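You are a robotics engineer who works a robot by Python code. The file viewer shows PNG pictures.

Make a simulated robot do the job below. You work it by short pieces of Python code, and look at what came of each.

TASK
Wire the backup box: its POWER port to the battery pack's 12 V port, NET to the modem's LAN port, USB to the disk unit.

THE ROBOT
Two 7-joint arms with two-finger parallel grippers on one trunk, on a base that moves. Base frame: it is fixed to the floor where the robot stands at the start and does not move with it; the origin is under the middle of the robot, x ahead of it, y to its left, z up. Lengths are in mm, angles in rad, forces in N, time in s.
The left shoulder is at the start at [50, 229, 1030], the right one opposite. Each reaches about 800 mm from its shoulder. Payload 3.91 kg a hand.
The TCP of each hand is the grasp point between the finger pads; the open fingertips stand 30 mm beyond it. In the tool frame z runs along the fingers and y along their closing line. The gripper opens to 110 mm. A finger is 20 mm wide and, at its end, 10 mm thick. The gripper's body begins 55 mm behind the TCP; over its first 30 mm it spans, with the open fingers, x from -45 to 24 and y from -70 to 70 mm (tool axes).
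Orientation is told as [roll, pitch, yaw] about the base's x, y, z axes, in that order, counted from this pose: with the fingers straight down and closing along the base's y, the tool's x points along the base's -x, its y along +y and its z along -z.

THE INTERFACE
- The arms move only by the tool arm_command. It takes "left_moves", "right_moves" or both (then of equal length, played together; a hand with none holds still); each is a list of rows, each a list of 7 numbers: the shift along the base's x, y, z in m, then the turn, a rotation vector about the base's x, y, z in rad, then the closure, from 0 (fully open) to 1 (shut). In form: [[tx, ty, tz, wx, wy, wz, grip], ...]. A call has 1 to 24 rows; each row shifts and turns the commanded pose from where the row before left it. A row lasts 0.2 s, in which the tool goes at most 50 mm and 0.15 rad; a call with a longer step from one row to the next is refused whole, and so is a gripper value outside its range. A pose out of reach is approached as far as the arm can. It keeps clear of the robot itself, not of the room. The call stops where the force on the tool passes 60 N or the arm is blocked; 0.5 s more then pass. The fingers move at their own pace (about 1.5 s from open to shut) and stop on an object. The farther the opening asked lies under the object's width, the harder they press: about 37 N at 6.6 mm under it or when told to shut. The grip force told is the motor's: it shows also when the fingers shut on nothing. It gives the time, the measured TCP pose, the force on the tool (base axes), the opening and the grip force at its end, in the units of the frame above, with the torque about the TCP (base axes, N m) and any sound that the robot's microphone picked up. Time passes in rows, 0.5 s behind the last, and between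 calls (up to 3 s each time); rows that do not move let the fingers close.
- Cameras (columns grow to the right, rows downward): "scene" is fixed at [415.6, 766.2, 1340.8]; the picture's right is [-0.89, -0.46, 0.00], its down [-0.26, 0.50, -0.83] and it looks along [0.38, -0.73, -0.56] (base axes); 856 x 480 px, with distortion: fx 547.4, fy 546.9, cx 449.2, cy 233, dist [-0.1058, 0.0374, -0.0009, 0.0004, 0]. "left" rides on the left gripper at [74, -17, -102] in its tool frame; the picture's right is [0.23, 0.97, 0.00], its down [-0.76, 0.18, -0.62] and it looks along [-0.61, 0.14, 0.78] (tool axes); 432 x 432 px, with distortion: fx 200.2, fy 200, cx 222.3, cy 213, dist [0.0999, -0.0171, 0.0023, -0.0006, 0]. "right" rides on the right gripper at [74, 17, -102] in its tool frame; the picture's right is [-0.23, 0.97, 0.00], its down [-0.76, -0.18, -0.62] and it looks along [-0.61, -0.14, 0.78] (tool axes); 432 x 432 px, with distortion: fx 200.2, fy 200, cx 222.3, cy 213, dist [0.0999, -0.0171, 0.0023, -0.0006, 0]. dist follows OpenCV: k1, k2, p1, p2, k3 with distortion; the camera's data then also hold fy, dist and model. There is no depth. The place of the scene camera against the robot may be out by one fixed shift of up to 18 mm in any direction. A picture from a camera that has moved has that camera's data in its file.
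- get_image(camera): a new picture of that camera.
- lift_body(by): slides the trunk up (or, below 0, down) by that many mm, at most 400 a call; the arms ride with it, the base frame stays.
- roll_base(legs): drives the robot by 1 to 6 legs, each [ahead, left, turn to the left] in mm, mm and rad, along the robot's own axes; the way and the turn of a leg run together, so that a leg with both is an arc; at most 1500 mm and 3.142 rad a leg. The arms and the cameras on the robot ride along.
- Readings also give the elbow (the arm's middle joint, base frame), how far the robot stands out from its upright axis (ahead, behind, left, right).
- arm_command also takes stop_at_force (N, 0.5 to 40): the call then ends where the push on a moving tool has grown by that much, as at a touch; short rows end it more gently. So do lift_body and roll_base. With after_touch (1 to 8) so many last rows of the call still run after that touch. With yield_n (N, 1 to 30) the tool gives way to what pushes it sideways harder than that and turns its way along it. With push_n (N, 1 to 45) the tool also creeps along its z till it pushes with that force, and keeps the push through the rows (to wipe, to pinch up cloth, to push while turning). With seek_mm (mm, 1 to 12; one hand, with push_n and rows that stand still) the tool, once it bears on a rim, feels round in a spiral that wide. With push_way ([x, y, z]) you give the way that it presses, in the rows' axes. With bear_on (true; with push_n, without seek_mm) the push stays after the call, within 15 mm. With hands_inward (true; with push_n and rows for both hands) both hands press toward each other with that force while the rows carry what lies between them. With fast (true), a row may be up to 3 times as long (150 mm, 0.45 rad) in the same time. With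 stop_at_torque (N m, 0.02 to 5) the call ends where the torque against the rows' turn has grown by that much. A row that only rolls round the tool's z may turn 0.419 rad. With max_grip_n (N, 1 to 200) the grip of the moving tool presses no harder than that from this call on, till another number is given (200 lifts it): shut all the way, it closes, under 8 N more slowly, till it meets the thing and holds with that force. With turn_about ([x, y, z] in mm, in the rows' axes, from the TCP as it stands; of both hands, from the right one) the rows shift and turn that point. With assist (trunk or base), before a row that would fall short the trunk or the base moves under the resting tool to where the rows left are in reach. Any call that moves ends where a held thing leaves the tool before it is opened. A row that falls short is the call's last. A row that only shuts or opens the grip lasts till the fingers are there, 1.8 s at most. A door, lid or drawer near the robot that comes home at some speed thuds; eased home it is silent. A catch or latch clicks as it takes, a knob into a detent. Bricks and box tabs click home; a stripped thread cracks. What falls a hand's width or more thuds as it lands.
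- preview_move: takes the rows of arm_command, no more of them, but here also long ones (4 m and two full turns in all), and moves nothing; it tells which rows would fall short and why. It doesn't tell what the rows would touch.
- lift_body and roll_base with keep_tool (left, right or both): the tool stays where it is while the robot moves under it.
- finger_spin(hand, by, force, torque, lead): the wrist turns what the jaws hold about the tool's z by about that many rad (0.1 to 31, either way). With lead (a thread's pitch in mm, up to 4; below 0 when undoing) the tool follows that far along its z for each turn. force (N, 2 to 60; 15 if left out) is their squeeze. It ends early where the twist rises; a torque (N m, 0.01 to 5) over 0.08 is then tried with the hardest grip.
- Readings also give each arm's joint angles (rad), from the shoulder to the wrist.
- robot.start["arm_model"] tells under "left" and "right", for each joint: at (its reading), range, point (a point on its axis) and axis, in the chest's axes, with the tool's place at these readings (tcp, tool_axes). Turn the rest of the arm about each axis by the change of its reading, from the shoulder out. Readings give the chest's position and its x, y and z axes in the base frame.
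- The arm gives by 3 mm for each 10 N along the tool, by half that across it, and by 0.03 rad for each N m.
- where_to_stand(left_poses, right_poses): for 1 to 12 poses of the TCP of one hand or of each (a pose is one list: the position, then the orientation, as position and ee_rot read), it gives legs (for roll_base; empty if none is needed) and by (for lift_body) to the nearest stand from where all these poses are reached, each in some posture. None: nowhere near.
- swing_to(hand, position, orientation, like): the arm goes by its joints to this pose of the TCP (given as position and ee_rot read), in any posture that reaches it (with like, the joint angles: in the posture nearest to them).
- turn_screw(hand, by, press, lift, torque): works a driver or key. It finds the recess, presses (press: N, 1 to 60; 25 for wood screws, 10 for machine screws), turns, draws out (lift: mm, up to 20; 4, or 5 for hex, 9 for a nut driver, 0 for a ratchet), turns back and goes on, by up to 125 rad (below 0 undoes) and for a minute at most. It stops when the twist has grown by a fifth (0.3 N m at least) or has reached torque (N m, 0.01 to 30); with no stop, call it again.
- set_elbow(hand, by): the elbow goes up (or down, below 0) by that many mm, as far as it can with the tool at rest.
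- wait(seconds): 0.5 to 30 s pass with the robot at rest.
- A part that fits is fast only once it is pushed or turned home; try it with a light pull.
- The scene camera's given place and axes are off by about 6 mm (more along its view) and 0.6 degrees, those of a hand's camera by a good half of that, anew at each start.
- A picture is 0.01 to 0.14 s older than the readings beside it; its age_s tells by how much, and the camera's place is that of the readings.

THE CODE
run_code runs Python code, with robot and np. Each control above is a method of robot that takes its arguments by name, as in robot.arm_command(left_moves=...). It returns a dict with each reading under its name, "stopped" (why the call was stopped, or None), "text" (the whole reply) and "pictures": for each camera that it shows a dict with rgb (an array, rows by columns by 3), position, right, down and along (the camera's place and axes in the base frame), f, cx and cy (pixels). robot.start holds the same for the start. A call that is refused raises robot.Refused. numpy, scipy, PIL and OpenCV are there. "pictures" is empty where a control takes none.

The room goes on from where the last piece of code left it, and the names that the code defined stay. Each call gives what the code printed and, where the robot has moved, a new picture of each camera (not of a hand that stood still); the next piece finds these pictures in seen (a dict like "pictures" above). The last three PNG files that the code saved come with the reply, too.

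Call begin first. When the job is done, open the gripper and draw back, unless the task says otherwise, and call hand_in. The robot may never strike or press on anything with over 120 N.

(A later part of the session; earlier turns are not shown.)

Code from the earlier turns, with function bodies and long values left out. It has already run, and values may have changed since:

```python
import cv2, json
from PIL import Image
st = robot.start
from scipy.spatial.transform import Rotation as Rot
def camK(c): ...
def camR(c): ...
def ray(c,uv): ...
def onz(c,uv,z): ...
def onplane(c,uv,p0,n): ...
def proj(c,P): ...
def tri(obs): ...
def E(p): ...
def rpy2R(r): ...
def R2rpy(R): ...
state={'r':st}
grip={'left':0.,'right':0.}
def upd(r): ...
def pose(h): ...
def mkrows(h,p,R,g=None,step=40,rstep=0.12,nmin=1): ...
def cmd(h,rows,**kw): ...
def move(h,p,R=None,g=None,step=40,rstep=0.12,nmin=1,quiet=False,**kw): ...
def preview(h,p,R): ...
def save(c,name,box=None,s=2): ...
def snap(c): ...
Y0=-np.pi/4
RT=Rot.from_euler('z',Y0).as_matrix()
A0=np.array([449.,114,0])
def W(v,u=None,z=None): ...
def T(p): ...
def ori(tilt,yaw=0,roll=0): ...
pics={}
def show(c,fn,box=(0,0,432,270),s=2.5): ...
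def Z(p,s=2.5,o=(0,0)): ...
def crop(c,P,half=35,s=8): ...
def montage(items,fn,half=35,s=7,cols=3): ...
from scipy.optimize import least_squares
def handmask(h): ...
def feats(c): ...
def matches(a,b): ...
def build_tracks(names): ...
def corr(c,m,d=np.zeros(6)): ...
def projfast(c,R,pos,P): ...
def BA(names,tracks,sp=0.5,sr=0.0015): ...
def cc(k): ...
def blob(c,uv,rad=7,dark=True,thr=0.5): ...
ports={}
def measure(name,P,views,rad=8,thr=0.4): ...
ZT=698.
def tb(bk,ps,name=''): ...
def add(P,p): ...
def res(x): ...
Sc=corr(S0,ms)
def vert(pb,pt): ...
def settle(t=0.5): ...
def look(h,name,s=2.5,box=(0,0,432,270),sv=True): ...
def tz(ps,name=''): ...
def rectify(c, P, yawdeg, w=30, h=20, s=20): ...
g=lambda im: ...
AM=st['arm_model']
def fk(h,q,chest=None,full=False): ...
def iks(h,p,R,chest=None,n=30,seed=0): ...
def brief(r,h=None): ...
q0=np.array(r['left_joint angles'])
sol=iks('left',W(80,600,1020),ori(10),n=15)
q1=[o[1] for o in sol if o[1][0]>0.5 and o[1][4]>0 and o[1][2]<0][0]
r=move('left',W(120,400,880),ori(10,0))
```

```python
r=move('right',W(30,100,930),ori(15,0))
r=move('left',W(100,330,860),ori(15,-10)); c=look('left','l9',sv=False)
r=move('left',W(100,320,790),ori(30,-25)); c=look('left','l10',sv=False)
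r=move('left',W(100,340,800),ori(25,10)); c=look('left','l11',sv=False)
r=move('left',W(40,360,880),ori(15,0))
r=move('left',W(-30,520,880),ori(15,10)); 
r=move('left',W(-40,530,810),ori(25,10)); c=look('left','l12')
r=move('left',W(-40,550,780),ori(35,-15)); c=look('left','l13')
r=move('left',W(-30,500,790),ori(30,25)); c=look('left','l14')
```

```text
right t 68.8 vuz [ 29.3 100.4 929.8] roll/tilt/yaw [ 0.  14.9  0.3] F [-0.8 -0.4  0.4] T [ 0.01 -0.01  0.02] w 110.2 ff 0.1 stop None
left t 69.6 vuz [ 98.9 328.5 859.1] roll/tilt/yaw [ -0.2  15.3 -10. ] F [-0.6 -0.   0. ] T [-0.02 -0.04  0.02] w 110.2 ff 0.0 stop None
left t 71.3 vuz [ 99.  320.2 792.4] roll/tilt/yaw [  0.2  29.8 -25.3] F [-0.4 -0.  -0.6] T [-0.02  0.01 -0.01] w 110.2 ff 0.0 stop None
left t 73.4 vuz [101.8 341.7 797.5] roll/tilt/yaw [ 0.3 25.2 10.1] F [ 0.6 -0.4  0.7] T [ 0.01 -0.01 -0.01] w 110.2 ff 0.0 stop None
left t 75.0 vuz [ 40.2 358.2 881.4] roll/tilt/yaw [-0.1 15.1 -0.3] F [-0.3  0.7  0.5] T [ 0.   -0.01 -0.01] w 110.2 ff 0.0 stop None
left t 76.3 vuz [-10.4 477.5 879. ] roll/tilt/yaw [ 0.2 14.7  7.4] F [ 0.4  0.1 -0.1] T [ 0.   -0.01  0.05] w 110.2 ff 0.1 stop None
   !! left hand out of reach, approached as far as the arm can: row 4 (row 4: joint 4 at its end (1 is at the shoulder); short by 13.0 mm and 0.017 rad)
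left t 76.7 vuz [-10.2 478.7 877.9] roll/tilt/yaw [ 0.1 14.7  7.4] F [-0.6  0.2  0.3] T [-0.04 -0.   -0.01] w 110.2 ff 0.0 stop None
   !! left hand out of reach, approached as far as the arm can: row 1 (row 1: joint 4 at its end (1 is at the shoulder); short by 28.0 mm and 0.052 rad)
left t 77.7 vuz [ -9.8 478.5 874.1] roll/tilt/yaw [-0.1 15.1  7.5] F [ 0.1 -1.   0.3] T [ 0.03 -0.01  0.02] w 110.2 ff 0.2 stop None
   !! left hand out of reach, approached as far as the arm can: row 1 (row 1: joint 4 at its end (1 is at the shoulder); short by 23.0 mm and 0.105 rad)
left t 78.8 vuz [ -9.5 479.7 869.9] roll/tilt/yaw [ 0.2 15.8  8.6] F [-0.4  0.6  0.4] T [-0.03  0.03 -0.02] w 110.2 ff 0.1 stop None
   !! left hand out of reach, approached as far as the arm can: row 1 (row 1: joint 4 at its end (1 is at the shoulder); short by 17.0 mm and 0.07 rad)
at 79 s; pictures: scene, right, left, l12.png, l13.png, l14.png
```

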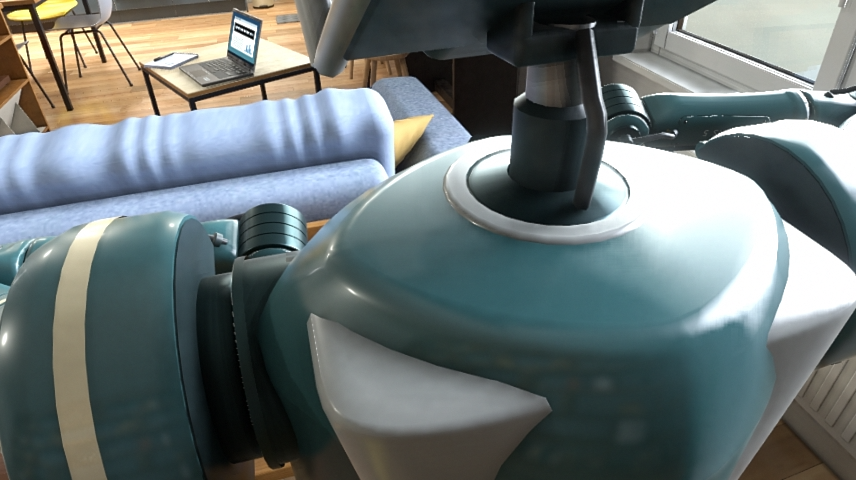

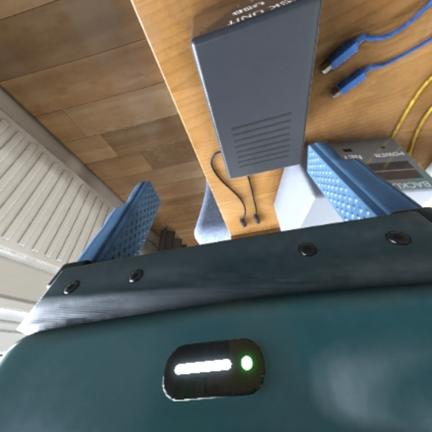

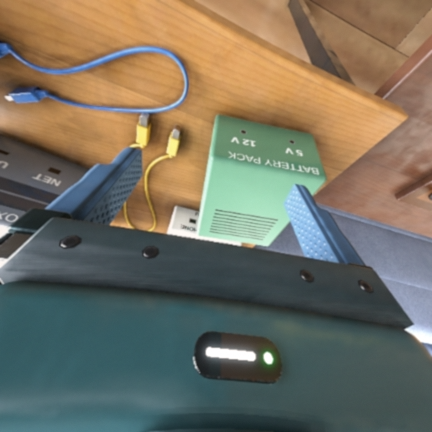

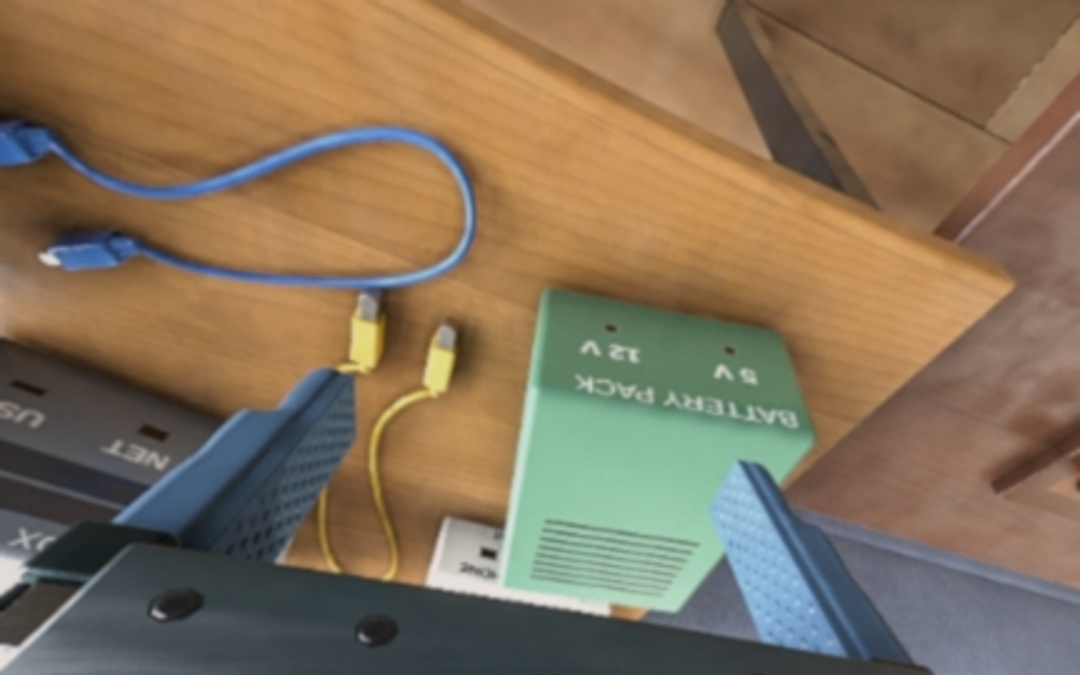

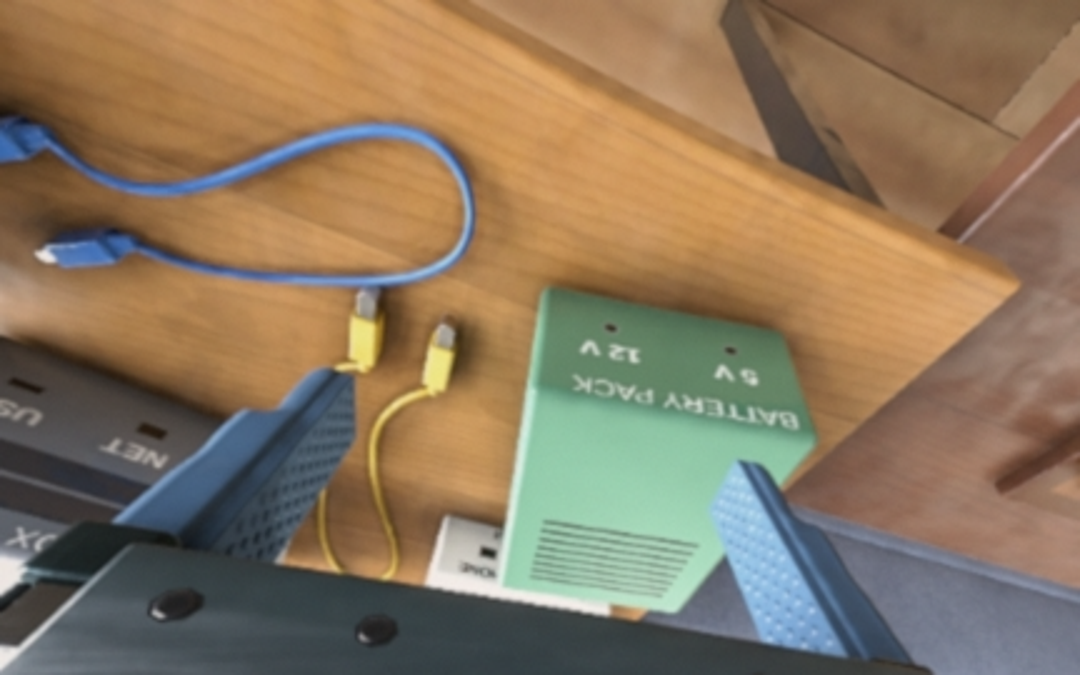

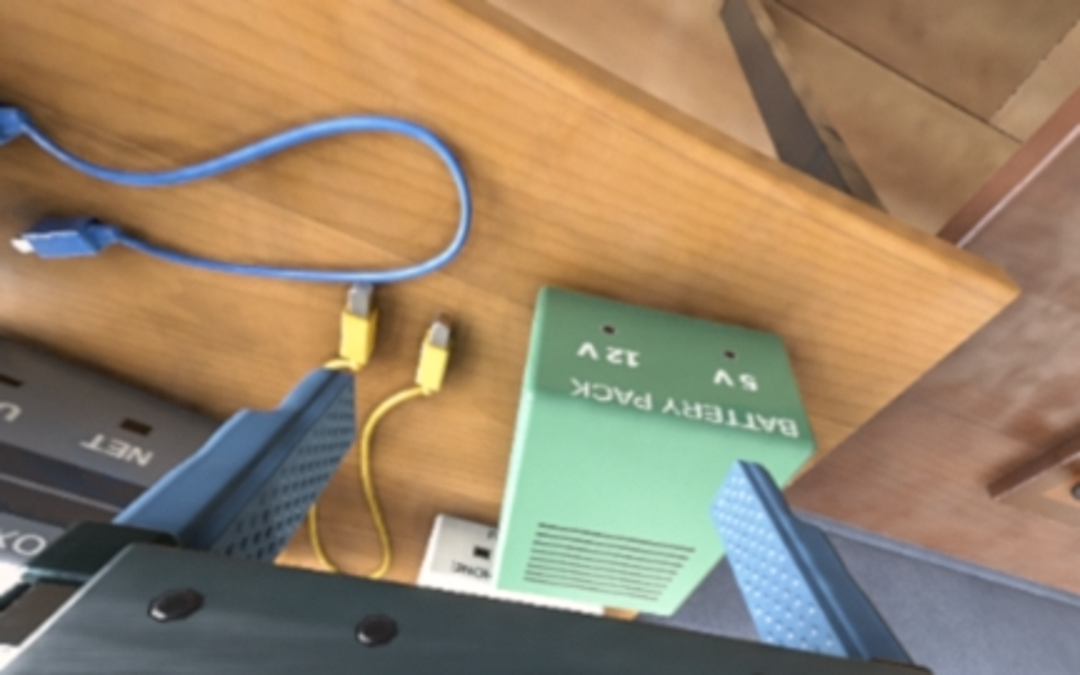

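```python
class Short(Exception): pass
def move(h,p,R=None,g=None,step=40,rstep=0.12,nmin=1,quiet=False,allow=False,**kw):
    rows=mkrows(h,p,R,g,step,rstep,nmin)
    if not allow and len(rows)<=24 and 'assist' not in kw:
        pv=robot.preview_move(**{h+'_moves':rows})['text']
        if 'every row is in reach' not in pv: raise Short(pv)
    for i in range(0,len(rows),24):
        r=cmd(h,rows[i:i+24],**kw)
        if r['stopped']: break
    if not quiet or r['stopped']: brief(r,h)
    if not allow and ('out of reach' in r['text'] or (r['stopped'] and 'stop_at_force' not in kw)): raise Short(r['text'])
    return r
names=['r1']+['r%d'%i for i in range(3,16)]+['l1','l2','l4','l5','l6','l7','l8','l9','l10','l11','l12','l14']
tracks=build_tracks(names)
m,dd,PP=BA(names,tracks)
MT={'right':m[0],'left':m[1]}
for a in names: print(a,dd[a][:3],np.degrees(dd[a][3:]))
print(np.histogram(PP[:,2],bins=np.arange(692,704,1.)))
for n,v in [('NET',['r1','r3','r6','r7','r8','r9','r10','r11']),('NET',['l9','l10','l11','l12','l14']),('NET',['r15','r3'])]: measure(n,ports['NET'],v)
```

```text
median px 0.2550935334163464 n 540 2307
mount [[-4.644  3.691  4.224]
 [ 1.749  0.381 -1.37 ]] [[-0.063  0.102  0.315]
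 [-0.243  0.054 -0.25 ]] sd [[0.542 0.656 0.554 0.088 0.069 0.074]
 [0.531 0.701 0.556 0.086 0.072 0.073]]
r1 [-0.025  0.211  0.285] [ 0.068 -0.006 -0.019]
r3 [ 0.615  0.198 -0.059] [-0.024  0.005  0.036]
r4 [0.709 0.632 0.068] [-0.045  0.049  0.006]
r5 [ 0.241 -0.256 -0.783] [-0.004  0.004  0.051]
r6 [-0.228 -0.308 -0.203] [-0.081 -0.053  0.048]
r7 [-0.606 -0.407  0.734] [ 0.02  -0.048 -0.026]
r8 [-0.246  0.01   0.967] [ 0.004 -0.022  0.011]
r9 [-0.429  0.237  0.422] [ 0.106  0.044 -0.05 ]
r10 [-0.309 -0.039 -0.107] [ 0.016 -0.006 -0.016]
r11 [-0.002 -0.041 -0.374] [-0.076  0.023  0.004]
r12 [-0.175  0.002  0.562] [-0.008 -0.024  0.005]
r13 [ 0.212 -0.313  0.   ] [0.019 0.013 0.019]
r14 [ 0.237 -0.065 -0.637] [ 0.012  0.045 -0.019]
r15 [-0.12   0.242 -0.759] [-0.01  -0.015 -0.028]
l1 [-0.207 -0.048 -0.132] [ 0.017 -0.032 -0.066]
l2 [ 0.286 -0.225  0.116] [-0.013  0.045 -0.015]
l4 [-0.522  0.168  0.044] [-0.002 -0.032  0.012]
l5 [ 0.509 -0.156  0.453] [-0.027  0.076  0.012]
l6 [-0.249  0.299 -0.085] [-0.032 -0.026  0.013]
l7 [0.247 0.5   0.076] [-0.033 -0.004  0.057]
l8 [-0.492 -0.675 -0.198] [ 0.058 -0.019 -0.023]
l9 [-0.063  0.505  0.041] [-0.008 -0.021 -0.01 ]
l10 [-0.116 -0.223 -0.07 ] [-0.024 -0.016 -0.029]
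l11 [1.098 0.248 0.39 ] [-0.066  0.071  0.064]
l12 [-0.048 -0.259  0.389] [0.06  0.043 0.009]
l14 [-0.395 -0.125 -1.062] [ 0.055 -0.082 -0.039]
(array([ 3,  0,  8,  6, 26, 56, 71, 40, 28, 12,  7]), array([692., 693., 694., 695., 696., 697., 698., 699., 700., 701., 702., 703.]))
NET [192.527 283.951 730.156] [[0.1, 0.0], [0.0, 0.0], [-0.1, 0.1], [0.0, -0.0], [0.0, -0.0], [0.0, -0.2], [-0.1, 0.0], [0.1, 0.1]]
NET [191.353 284.358 730.99 ] [[0.3, -0.1], [0.1, 0.1], [-0.6, -0.1], [0.0, -0.1], [-0.0, 0.0]]
NET [192.806 283.911 729.726] [[0.0, -0.0], [-0.0, 0.0]]
at 79 s; pictures: none, as the robot has not moved
```

```python
measure('NET',ports['NET'],['r1','r3','r6','r7','r8','r9','r10','r11','l10','l11'])
measure('USB',ports['USB'],['r1','r3','r6','r9','r10','r11'])
measure('POWER',ports['POWER'],['r3','r6','r7','r8','r9','r11'],5)
ports['DISK']=tz({'r12':(547.5,413),'r13':(597.5,441.5),'r14':(577,455.5)},'disk port')
ports['LAN']=tz({'l2':(568,365),'l4':(572,371),'l6':(584,304),'l7':(630,466)},'LAN')
ports['PHONE']=tz({'l2':(428,332),'l4':(433,330),'l6':(378,252),'l7':(544,364),'l8':(679,493),'l12':(488,553),'r11':(801,537),'r1':(1060,421)},'PHONE')
tz({'l2':(325,338),'l6':(203,243),'l7':(473,328)},'modem top FR');tz({'l2':(644,405),'l6':(699,362),'l7':(667,545)},'modem top FL')
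tz({'l2':(363,299),'l6':(288,208),'l7':(485,261),'l8':(617,457)},'modem bot FR');tz({'l2':(630,361),'l6':(668,306)},'modem bot FL')
tz({'l2':(420,265),'l4':(432,263),'l6':(332,72),'l7':(652,393)},'bat top BR');tz({'l2':(772,282),'l4':(785,304),'l6':(960,105),'l8':(1003,522),'l12':(678,611)},'bat top BL')
P=tri([(cc('l12'),Z((611,328))),(Sc,E((439,719)))])[0]; print('12V',T(P)); ports['12V']=P
P=tri([(cc('l12'),Z((729,351))),(Sc,E((307,768)))])[0]; print('5V',T(P)); ports['5V']=P
def ortho(c,z,v0,v1,u0,u1,s=3):
    vv,uu=np.meshgrid(np.arange(v1*s,v0*s,-1)/s,np.arange(u1*s,u0*s,-1)/s,indexing='ij')
    G=A0+np.stack([vv,uu,np.full_like(vv,z)],-1).reshape(-1,3)@RT.T
    uv=projfast(c,camR(c),np.array(c['position']),G).reshape(*vv.shape,2).astype(np.float32)
    im=cv2.remap(c['rgb'],uv[...,0],uv[...,1],cv2.INTER_CUBIC); 
    step=50 if s<5 else 10
    for v in range(int(np.ceil(v0/step))*step,int(v1),step):
        y=int((v1-v)*s); cv2.line(im,(0,y),(12,y),(255,0,0),1); cv2.putText(im,str(v),(14,y+4),0,0.45,(255,255,255),1)
    for u in range(int(np.ceil(u0/step))*step,int(u1),step):
        x=int((u1-u)*s); cv2.line(im,(x,0),(x,12),(255,0,0),1); cv2.putText(im,str(u),(x-12,26),0,0.45,(255,255,255),1)
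    return im
Image.fromarray(ortho(Sc,ZT+3,-60,470,20,710,2)).save('a.png')
Image.fromarray(ortho(cc('r2'),ZT+4,150,470,20,220,3)).save('b.png')
```

```text
NET [192.35  284.067 730.277] [[0.1, -0.0], [0.1, -0.0], [-0.1, 0.1], [0.0, -0.0], [0.1, -0.1], [0.1, -0.2], [-0.1, -0.0], [0.2, 0.1], [0.2, -0.0], [-0.8, -0.2]]
USB [181.426 229.977 730.294] [[0.2, -0.0], [-0.0, 0.2], [0.0, -0.0], [-0.1, -0.2], [-0.1, -0.0], [-0.1, 0.1]]
POWER [203.001 337.879 730.266] [[0.0, 0.1], [-0.0, -0.0], [-0.1, 0.0], [-0.0, -0.1], [0.1, 0.0], [0.0, -0.0]]
disk port [-11.156 140.571 727.987] 0.2
LAN [233.672 573.596 729.478] 0.3
PHONE [234.575 502.81  730.235] 0.4
modem top FR [236.526 465.401 759.724] 1.3
modem top FL [235.732 612.545 754.358] 0.7
modem bot FR [237.443 464.087 701.072] 1.3
modem bot FL [234.248 610.724 699.627] 0.2
bat top BR [191.726 508.152 784.053] 2.5
bat top BL [168.639 633.052 782.307] 4.1
12V [ 21.931 512.084 726.447]
5V [ 11.99  572.421 725.354]
at 79 s; pictures: a.png, b.png
```

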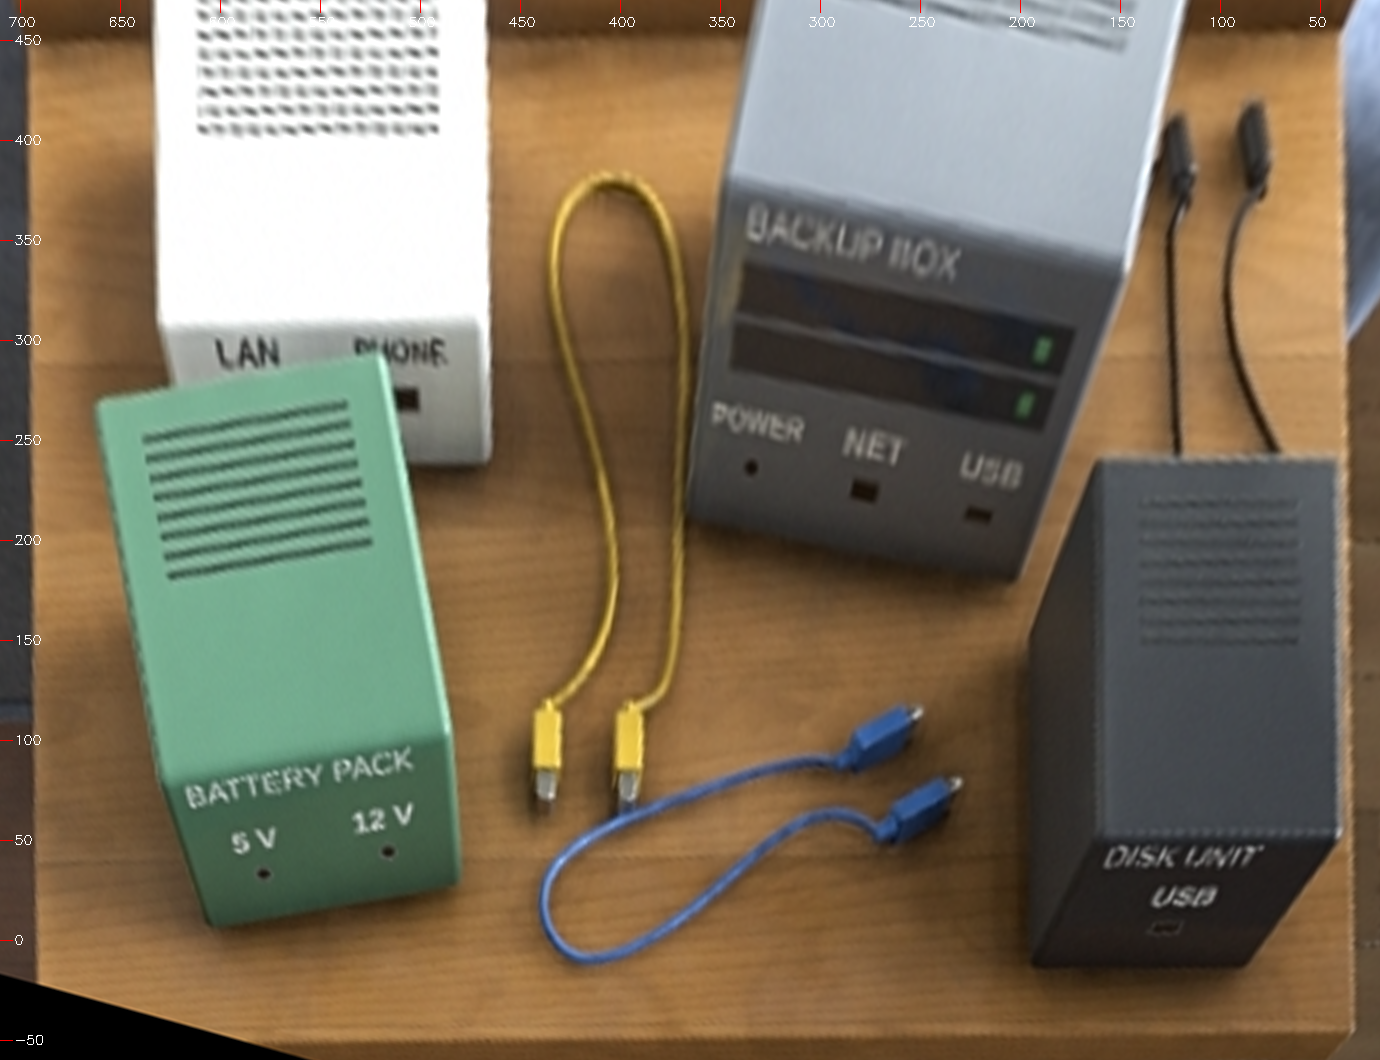

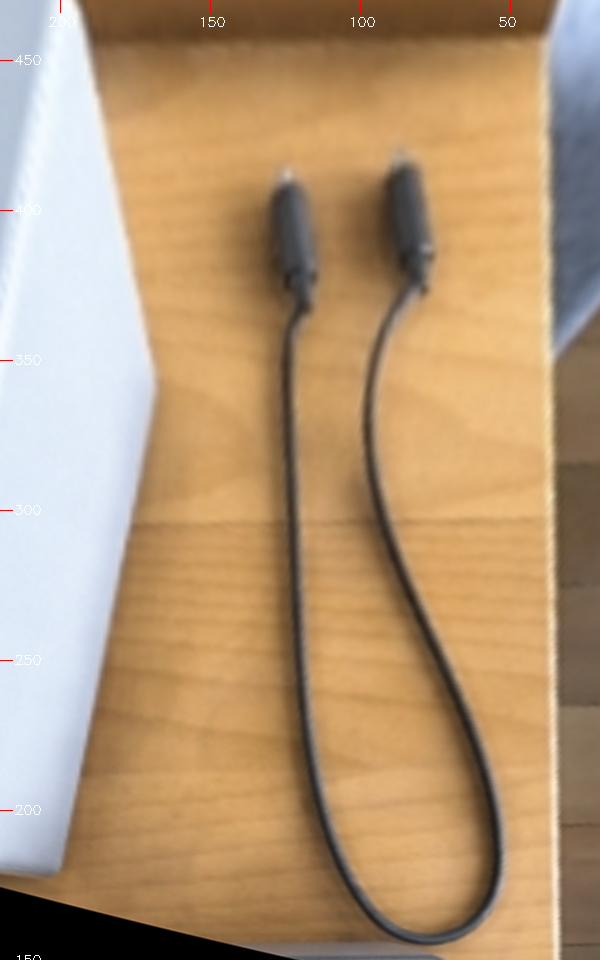

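```python
def toolcam(h):
    Ps=[];Rs=[]
    for k,c in pics.items():
        if c['hand']==h and (h=='left' or int(k[1:].split('_')[0] or 0)>=12 if k[1:].isdigit() else False):
            p,R=c['tcp']; Ps.append(R.T@(c['position']-p)); Rs.append(R.T@camR(c))
    print(h,np.mean(Ps,0),np.std(Ps,0),len(Ps))
    Rm=Rot.from_matrix(np.array(Rs)).mean().as_matrix(); print(np.degrees(np.std((Rot.from_matrix(np.array(Rs))*Rot.from_matrix(Rm).inv()).as_rotvec(),0)))
    c=dict([c for c in pics.values() if c['hand']==h][0]); c['position']=np.mean(Ps,0); c['right'],c['down'],c['along']=Rm.T
    return corr(c,MT[h])
TC={h:toolcam(h) for h in ('left','right')}
for h in TC: print(h,TC[h]['position'])
for p in [(773,364),(769,428),(858,552),(940,540)]: print('R+',onplane(TC['right'],Z(p),[0,55,0],[0,1,0]))
for p in [(374,454),(402,503),(348,638),(265,648)]: print('R-',onplane(TC['right'],Z(p),[0,-55,0],[0,1,0]))
for p in [(353,376),(354,438),(272,562),(190,550)]: print('L-',onplane(TC['left'],Z(p),[0,-55,0],[0,1,0]))
for p in [(737,460),(710,510),(762,640),(845,655)]: print('L+',onplane(TC['left'],Z(p),[0,55,0],[0,1,0]))
```

```text
left [  73.35   -17.58  -101.483] [0.843 1.034 0.739] 14
[0.057 0.088 0.065]
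right [  75.277   17.153 -100.91 ] [0.39  0.772 0.631] 4
[0.028 0.025 0.045]
left [  74.288  -16.004 -102.792]
right [ 70.956  11.379 -99.898]
R+ [11.431 55.    29.332]
R+ [-7.339 55.    30.169]
R+ [ -8.401  55.    -21.951]
R+ [ 10.952  55.    -41.079]
R- [ 12.278 -55.     27.375]
R- [ -5.832 -55.     28.245]
R- [ -6.596 -55.    -23.869]
R- [ 11.884 -55.    -40.733]
L- [ 13.096 -55.     24.122]
L- [ -4.577 -55.     23.471]
L- [ -5.024 -55.    -27.094]
L- [ 15.967 -55.    -47.144]
L+ [10.284 55.    30.48 ]
L+ [-8.846 55.    30.386]
L+ [ -9.397  55.    -22.389]
L+ [ 10.025  55.    -41.08 ]
at 79 s; pictures: none, as the robot has not moved
```

```python
r=move('left',W(60,480,950),ori(10,0))
r=move('left',W(80,640,1050),ori(10,0))
r=move('right',W(120,90,1000),ori(20,0))
r=upd(robot.lift_body(by=-100)); brief(r)
r=move('right',W(330,85,880),ori(15,5)); c=look('right','k1')
r=move('right',W(385,80,830),ori(20,8)); c=look('right','k2')
print(state['r']['right_joint angles'],T(state['r']['right_elbow']))
```

```text
left t 81.0 vuz [ 62.2 479.8 948.3] roll/tilt/yaw [ 0.2 10.1  0. ] F [ 0.1 -0.4 -0.4] T [-0.02  0.02  0.01] w 110.2 ff 0.0 stop None
left t 82.5 vuz [  77.1  641.8 1052.1] roll/tilt/yaw [-0.1 10.1 -0.2] F [-0.6 -0.  -0.9] T [0.01 0.01 0.01] w 110.2 ff 0.1 stop None
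right t 83.6 vuz [ 121.3   90.7 1000.4] roll/tilt/yaw [ 0.3 20.   0. ] F [-0.   0.4 -0.1] T [-0.01 -0.    0.01] w 110.2 ff 0.0 stop None
left t 85.3 vuz [ 78.  640.6 952.2] roll/tilt/yaw [-0.1 10.2 -0.1] F [-0.   0.1  0.2] T [-0.01  0.01  0.01] w 110.2 ff 0.0 stop None
right t 85.3 vuz [119.9  90.9 899.9] roll/tilt/yaw [ 0.3 20.1  0. ] F [ 0.2 -0.6 -0.9] T [-0.05  0.02  0.01] w 110.2 ff 0.1 stop None
right t 87.2 vuz [331.   84.9 878.9] roll/tilt/yaw [-0.3 15.   4.9] F [ 0.1  0.1 -0.3] T [ 0.01 -0.03 -0.04] w 110.2 ff 0.1 stop None
right t 88.6 vuz [385.3  80.7 828.8] roll/tilt/yaw [ 0.2 19.8  7.9] F [0.8 0.4 0.5] T [-0.01 -0.01  0.  ] w 110.2 ff 0.0 stop None
[1.541, 0.396, -1.497, 0.724, -1.703, 1.251, -2.941] [  30.971   -6.081 1003.6  ]
at 89 s; pictures: scene, right, left, k1.png, k2.png
```

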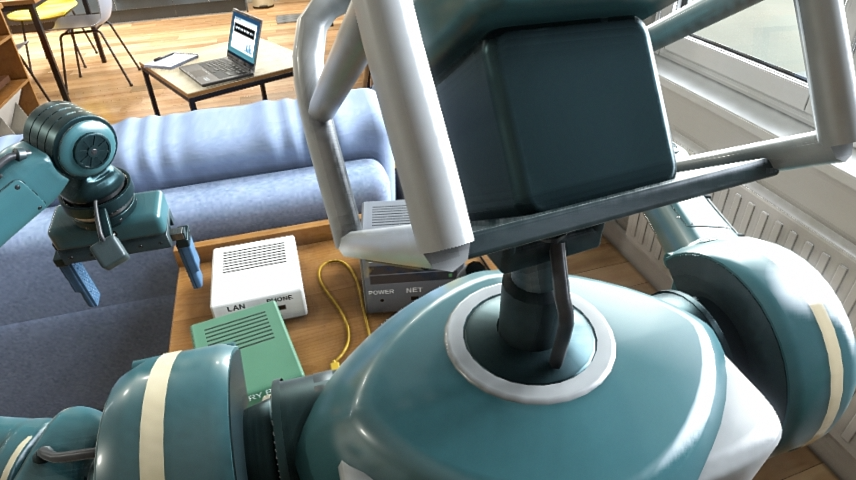

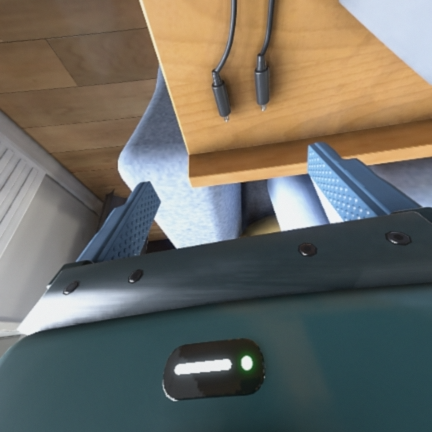

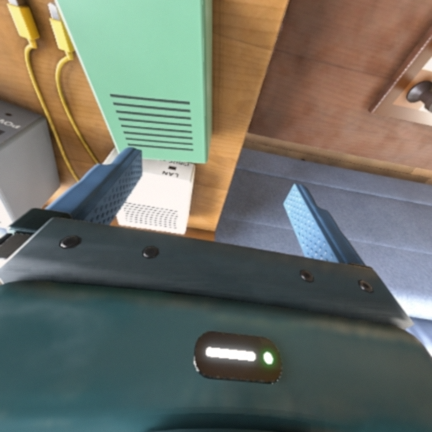

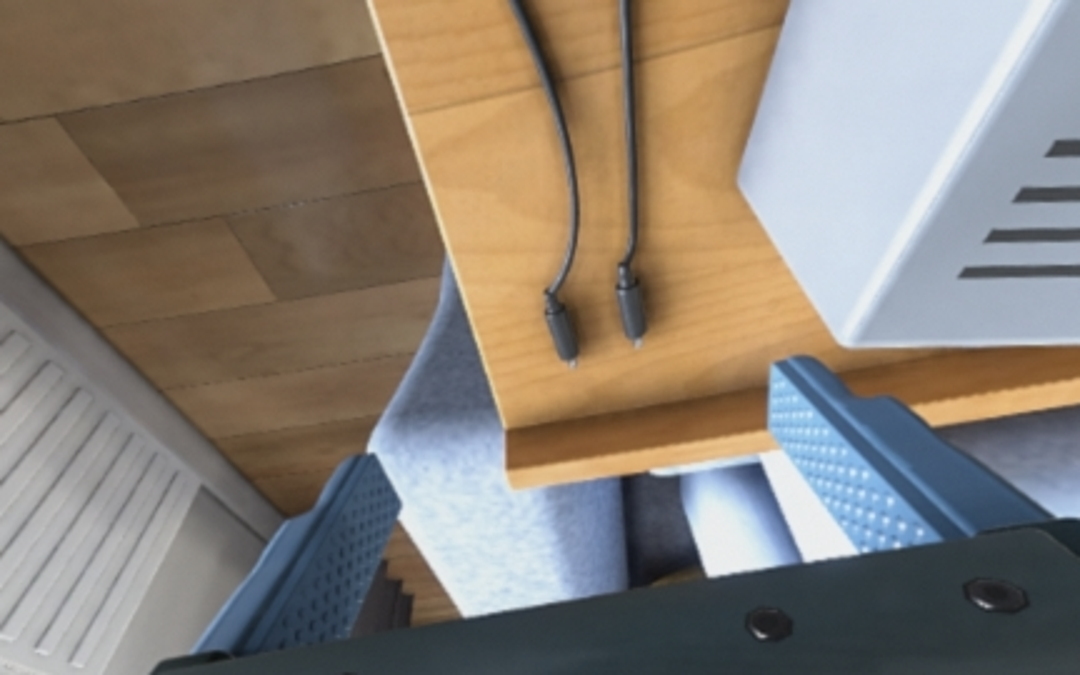

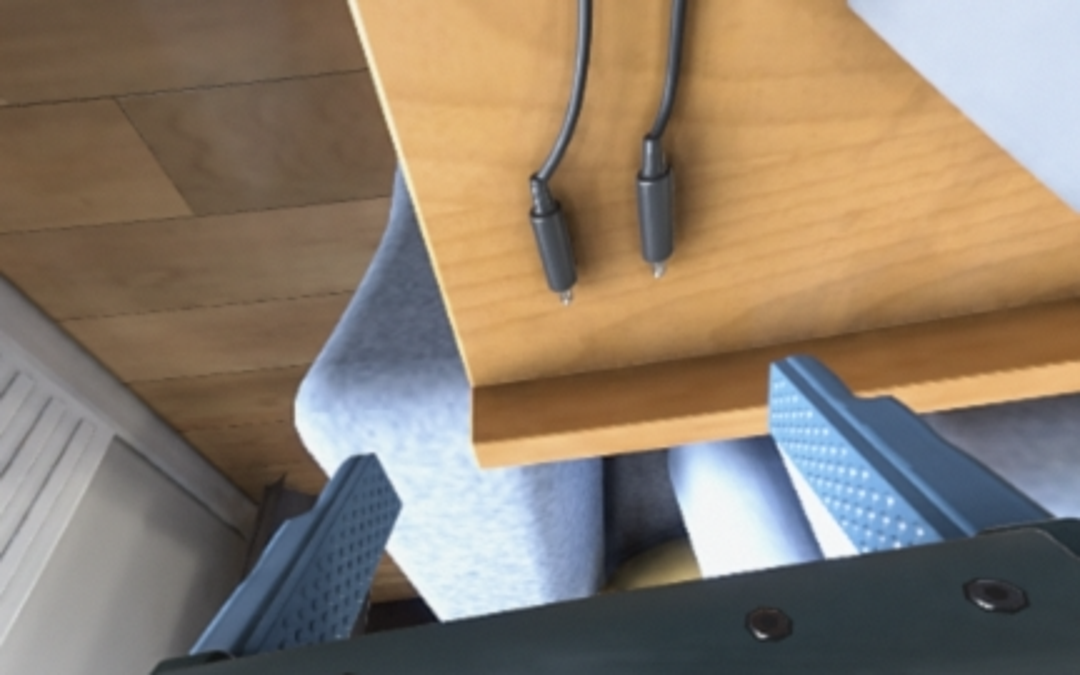

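```python
Image.fromarray(ortho(cc('k2'),ZT+5.5,350,440,55,145,10)).save('a.png')
print(T(onz(cc('k1'),Z((738,185)),ZT)))
qn=np.array(state['r']['right_joint angles'])
for o in iks('right',W(385,80,730),ori(25,8),n=15): print(o)
print()
sol=iks('right',W(200,60,950),ori(20,0),n=15)
for o in sol: print(o)
```

```text
[343.88  171.602 698.   ]
(np.float64(0.7426881918374493), array([ 1.264,  0.412, -1.248,  0.778,  1.143, -1.078,  0.222]), array([ 16.969, -11.745, 928.524]))
(np.float64(0.597876429619872), array([ 1.028,  0.196, -0.375,  0.778,  0.435, -1.307, -0.021]), array([  7.898,  41.607, 868.614]))
(np.float64(0.12566016588124862), array([ 1.403,  0.429, -1.627,  0.778, -1.702,  0.95 , -2.876]), array([ 22.994, -15.802, 961.124]))
(np.float64(0.10717211045538172), array([ 1.209, -0.294,  1.09 ,  0.777, -0.835, -1.197, -0.579]), array([ 21.802, 168.016, 912.372]))
(np.float64(0.0986477741679942), array([ 1.538, -0.303,  1.998,  0.777,  1.567,  0.893,  2.429]), array([ 37.144, 170.212, 992.385]))
(np.float64(0.08701173030871817), array([ 1.257, -0.314,  1.23 ,  0.777,  2.195,  1.156,  2.527]), array([ 24.275, 173.036, 924.217]))

(np.float64(0.5237037435345078), array([ 1.936,  0.95 , -1.672,  1.772, -1.58 ,  1.483, -2.316]), array([ -78.307, -146.076, 1078.929]))
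(np.float64(0.4460561033776713), array([ 1.806,  0.952, -1.503,  1.772,  1.501, -1.561,  0.822]), array([ -72.048, -146.263, 1057.752]))
(np.float64(0.3297699035812416), array([ 1.617,  0.93 , -1.253,  1.772, -1.734,  1.677, -2.333]), array([ -62.379, -142.459, 1026.136]))
(np.float64(0.24163340355516505), array([-0.744,  2.324,  0.836,  1.772, -1.308,  1.157, -2.359]), array([-101.858, -121.559, 1165.493]))
at 89 s; pictures: a.png
```

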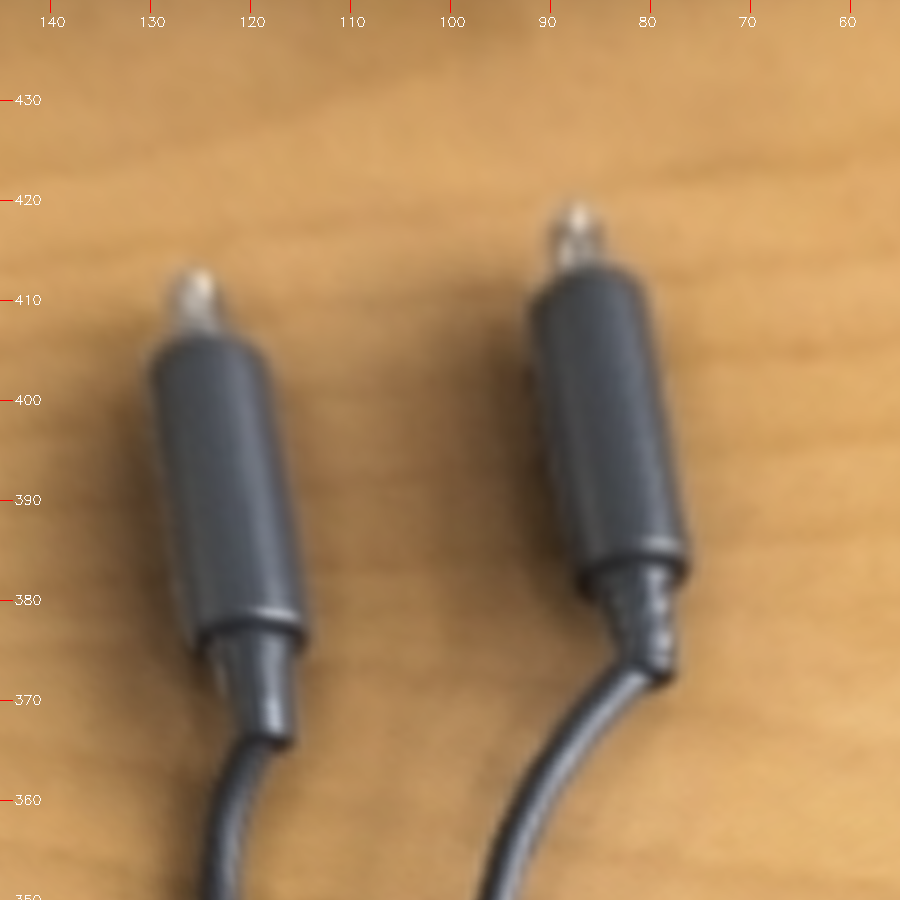

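```python
r=move('right',W(330,70,900),ori(20,0))
r=move('right',W(200,40,990),ori(20,0))
q0=np.array(r['right_joint angles']); print(q0)
q1=q0.copy(); q1[4]+=np.pi; q1[5]*=-1; q1[6]+=np.pi
for t in np.linspace(0,1,9):
    p,R,P=fk('right',q0+(q1-q0)*t,full=True); print(T(p),T(P[3]))
```

```text
right t 90.1 vuz [328.   68.6 902.8] roll/tilt/yaw [-0.2 20.3  0.2] F [ 0.4 -0.5  0. ] T [ 0.   -0.04  0.01] w 110.2 ff 0.1 stop None
right t 91.3 vuz [201.5  40.3 987.5] roll/tilt/yaw [ 0.1 20.   0. ] F [ 0.6 -1.  -0.2] T [0. 0. 0.] w 110.2 ff 0.1 stop None
[ 1.864  0.96  -1.459  1.703 -1.593  1.641 -2.398]
[202.182  39.82  988.544] [ -75.188 -148.537 1067.792]
[ 200.229  140.86  1019.251] [ -75.188 -148.537 1067.792]
[ 199.253  204.114 1095.241] [ -75.188 -148.537 1067.792]
[ 220.115  210.086 1179.617] [ -75.188 -148.537 1067.792]
[ 263.963  167.807 1227.344] [ -75.188 -148.537 1067.792]
[ 309.331  107.091 1211.712] [ -75.188 -148.537 1067.792]
[ 324.482   59.535 1140.279] [ -75.188 -148.537 1067.792]
[ 287.564   40.01  1050.626] [ -75.188 -148.537 1067.792]
[202.155  39.806 988.448] [ -75.188 -148.537 1067.792]
at 91 s; pictures: scene, right
```

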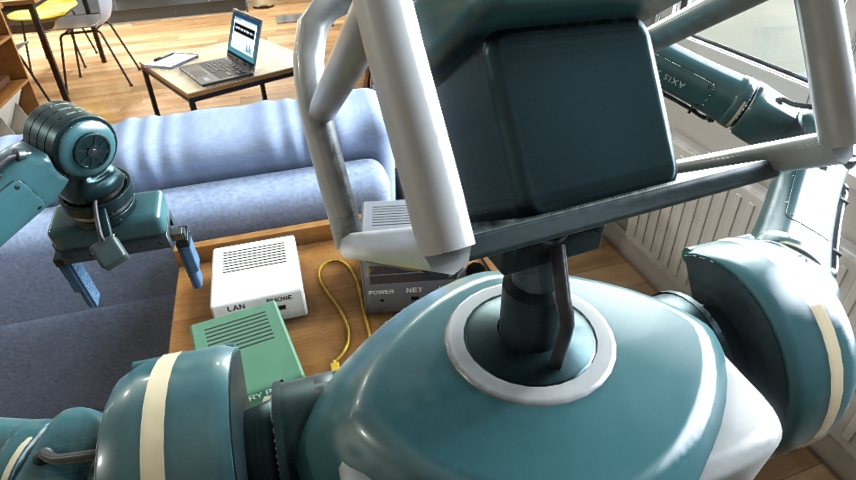

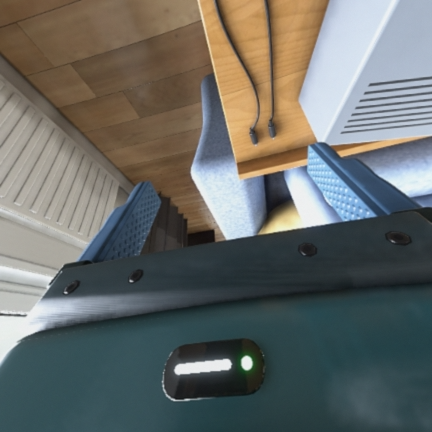

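```python
try:
    r=upd(robot.swing_to(hand='right',position=W(200,100,1030).tolist(),orientation=R2rpy(ori(30,0)).tolist(),like=q1.tolist())); brief(r,'right'); print(r['right_joint angles'])
except robot.Refused as e: print('refused',e)
```

```text
right t 96.1 vuz [ 199.9   99.8 1028.9] roll/tilt/yaw [-0.2 30.2 -0.1] F [-0.   0.4 -0.4] T [-0.01  0.01 -0.02] w 110.2 ff 0.1 stop None
[1.88, 0.859, -1.368, 1.801, 1.438, -1.642, 0.93]
at 96 s; pictures: scene, right
```

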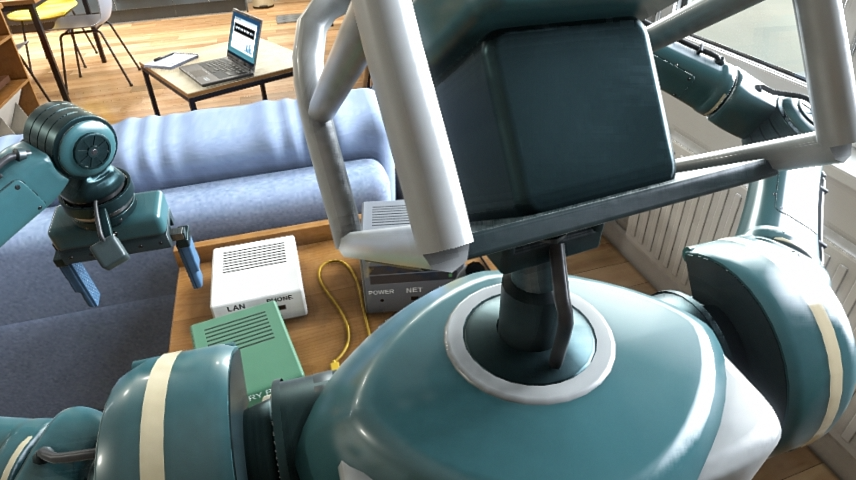

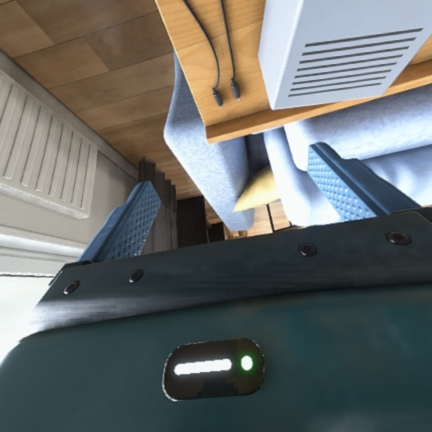

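```python
def G(w): return float(np.clip(1-w/110.,0,1))
def axis(yaw): return RT@np.array([np.cos(np.radians(yaw)),np.sin(np.radians(yaw)),0])
UP=np.array([0,0,1.])
def tipto(P,R): return np.array(P)-30*R[:,2]
Rk=ori(23,9); Pk=W(409.5,86.2,ZT+4.4)-14*axis(9)
r=move('right',W(330,70,880),Rk,g=G(30))
r=move('right',tipto(Pk+80*UP,Rk),Rk)
r=move('right',tipto(Pk+25*UP,Rk),Rk,step=15,stop_at_force=5)
c=look('right','k3')
Image.fromarray(ortho(cc('k3'),ZT+5.5,350,440,55,145,10)).save('a.png')
```

```text
right t 97.7 vuz [329.2  71.4 880.3] roll/tilt/yaw [ 0.4 22.9  8.9] F [-0.8  0.6 -0.5] T [-0.02 -0.02 -0.06] w 29.4 ff 0.1 stop None
right t 98.8 vuz [385.4  82.2 811.9] roll/tilt/yaw [-0.3 22.9  9.1] F [-0.1  0.5 -0.2] T [-0.01 -0.   -0.03] w 29.4 ff 0.0 stop None
right t 101.4 vuz [383.8  83.2 754. ] roll/tilt/yaw [ 0.1 23.3  9.1] F [-0.1 -0.1 -0.1] T [ 0.02 -0.01  0.02] w 29.4 ff 0.0 stop None
at 102 s; pictures: scene, right, k3.png, a.png
```

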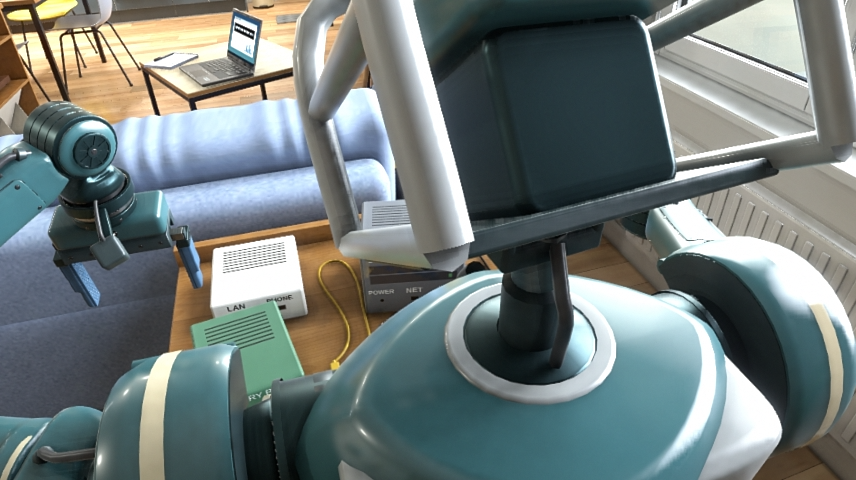

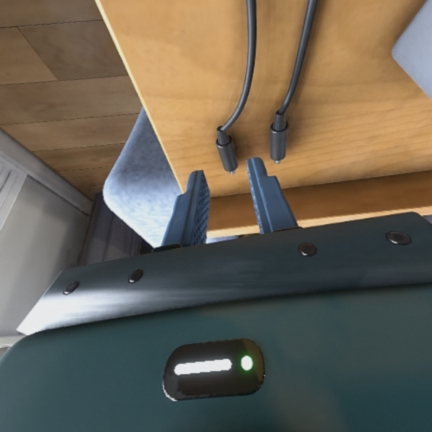

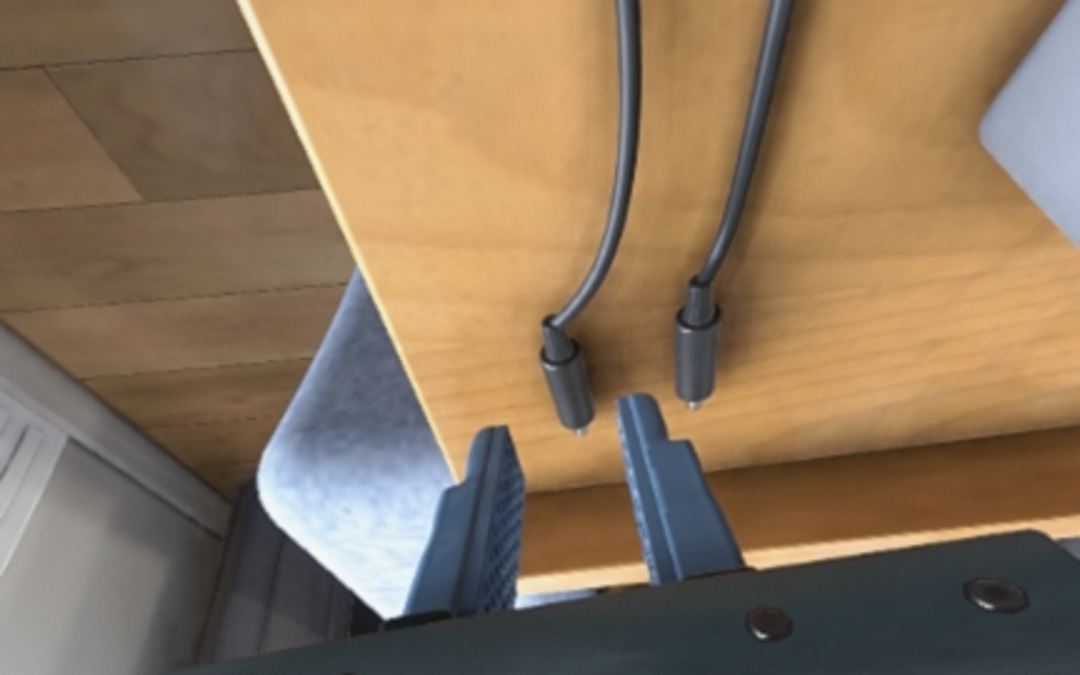

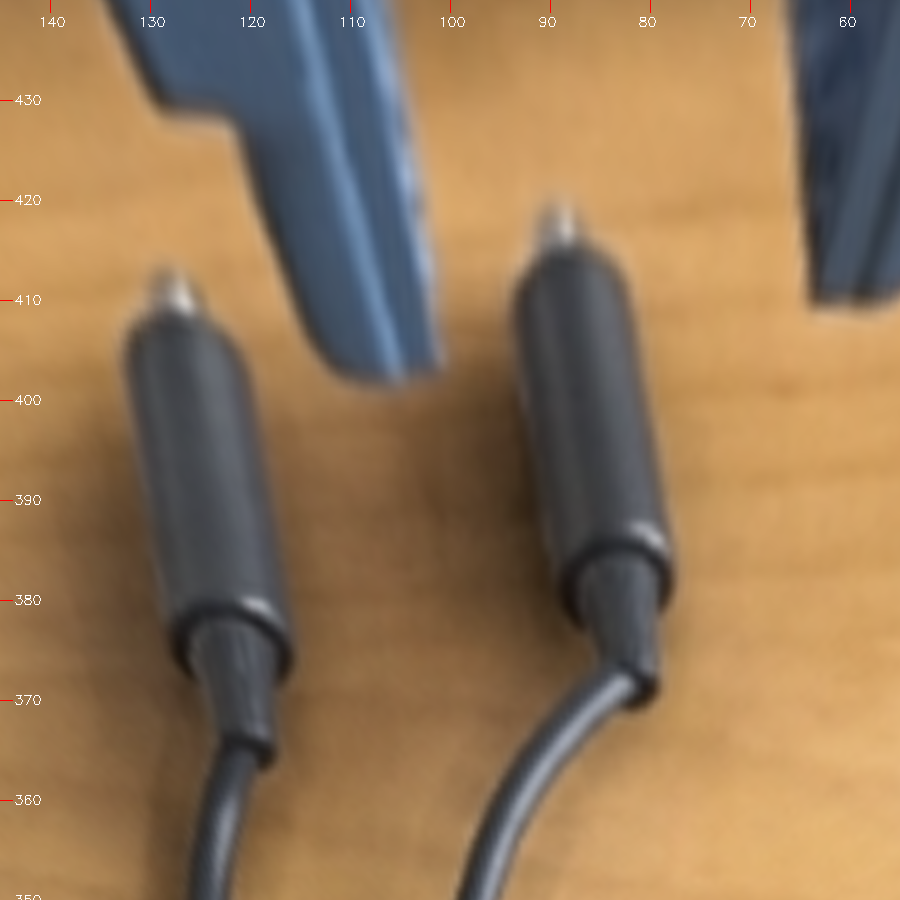

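```python
def rel(h,d,n=1,w=(0,0,0),g=None,quiet=False,still=0,**kw):
    g=grip[h] if g is None else g
    rows=[list(map(float,list(np.array(d,float)/n/1000)+list(np.array(w,float)/n)+[g]))]*n+[[0,0,0,0,0,0,g]]*still
    r=cmd(h,rows,**kw)
    if not quiet: brief(r,h)
    return r
def tipz(h):
    p,R=pose(h); return min((p+30*R[:,2]+s*10*R[:,0])[2] for s in (1,-1))
Pk=W(409.3,87.0,ZT+4.4)-14*axis(9)
r=move('right',tipto(Pk+5*UP,Rk),Rk,step=5,stop_at_force=3); print(tipz('right'))
r=rel('right',[0,0,-9],n=18,stop_at_force=2); print(tipz('right'))
r=settle(); brief(r,'right'); print(tipz('right'))
```

```text
right t 103.2 vuz [385.1  81.5 733.4] roll/tilt/yaw [ 0.5 22.7  8.8] F [ 0.3 -0.7  0.6] T [-0.01 -0.01  0.03] w 29.4 ff 0.0 stop None
701.8675981452928
right t 105.6 vuz [385.1  81.3 732.2] roll/tilt/yaw [ 0.2 22.7  9.1] F [-0.1 -0.3 -0.1] T [0.03 0.01 0.01] w 29.4 ff 0.1 stop stopped in row 10 (right hand): the force on the tool changed by as much as was asked; the commanded pose now lies on the row's line, as far along as the tool got
   !! stopped in row 10 (right hand): the force on the tool changed by as much as was asked; the commanded pose now lies on the row's line, as far along as the tool got
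700.6668373142118
right t 106.1 vuz [385.1  81.2 732.2] roll/tilt/yaw [ 0.4 22.9  8.9] F [ 0.1 -0.1 -0.6] T [ 0.02  0.01 -0.02] w 29.4 ff 0.2 stop None
700.672207842864
at 106 s; pictures: scene, right
```

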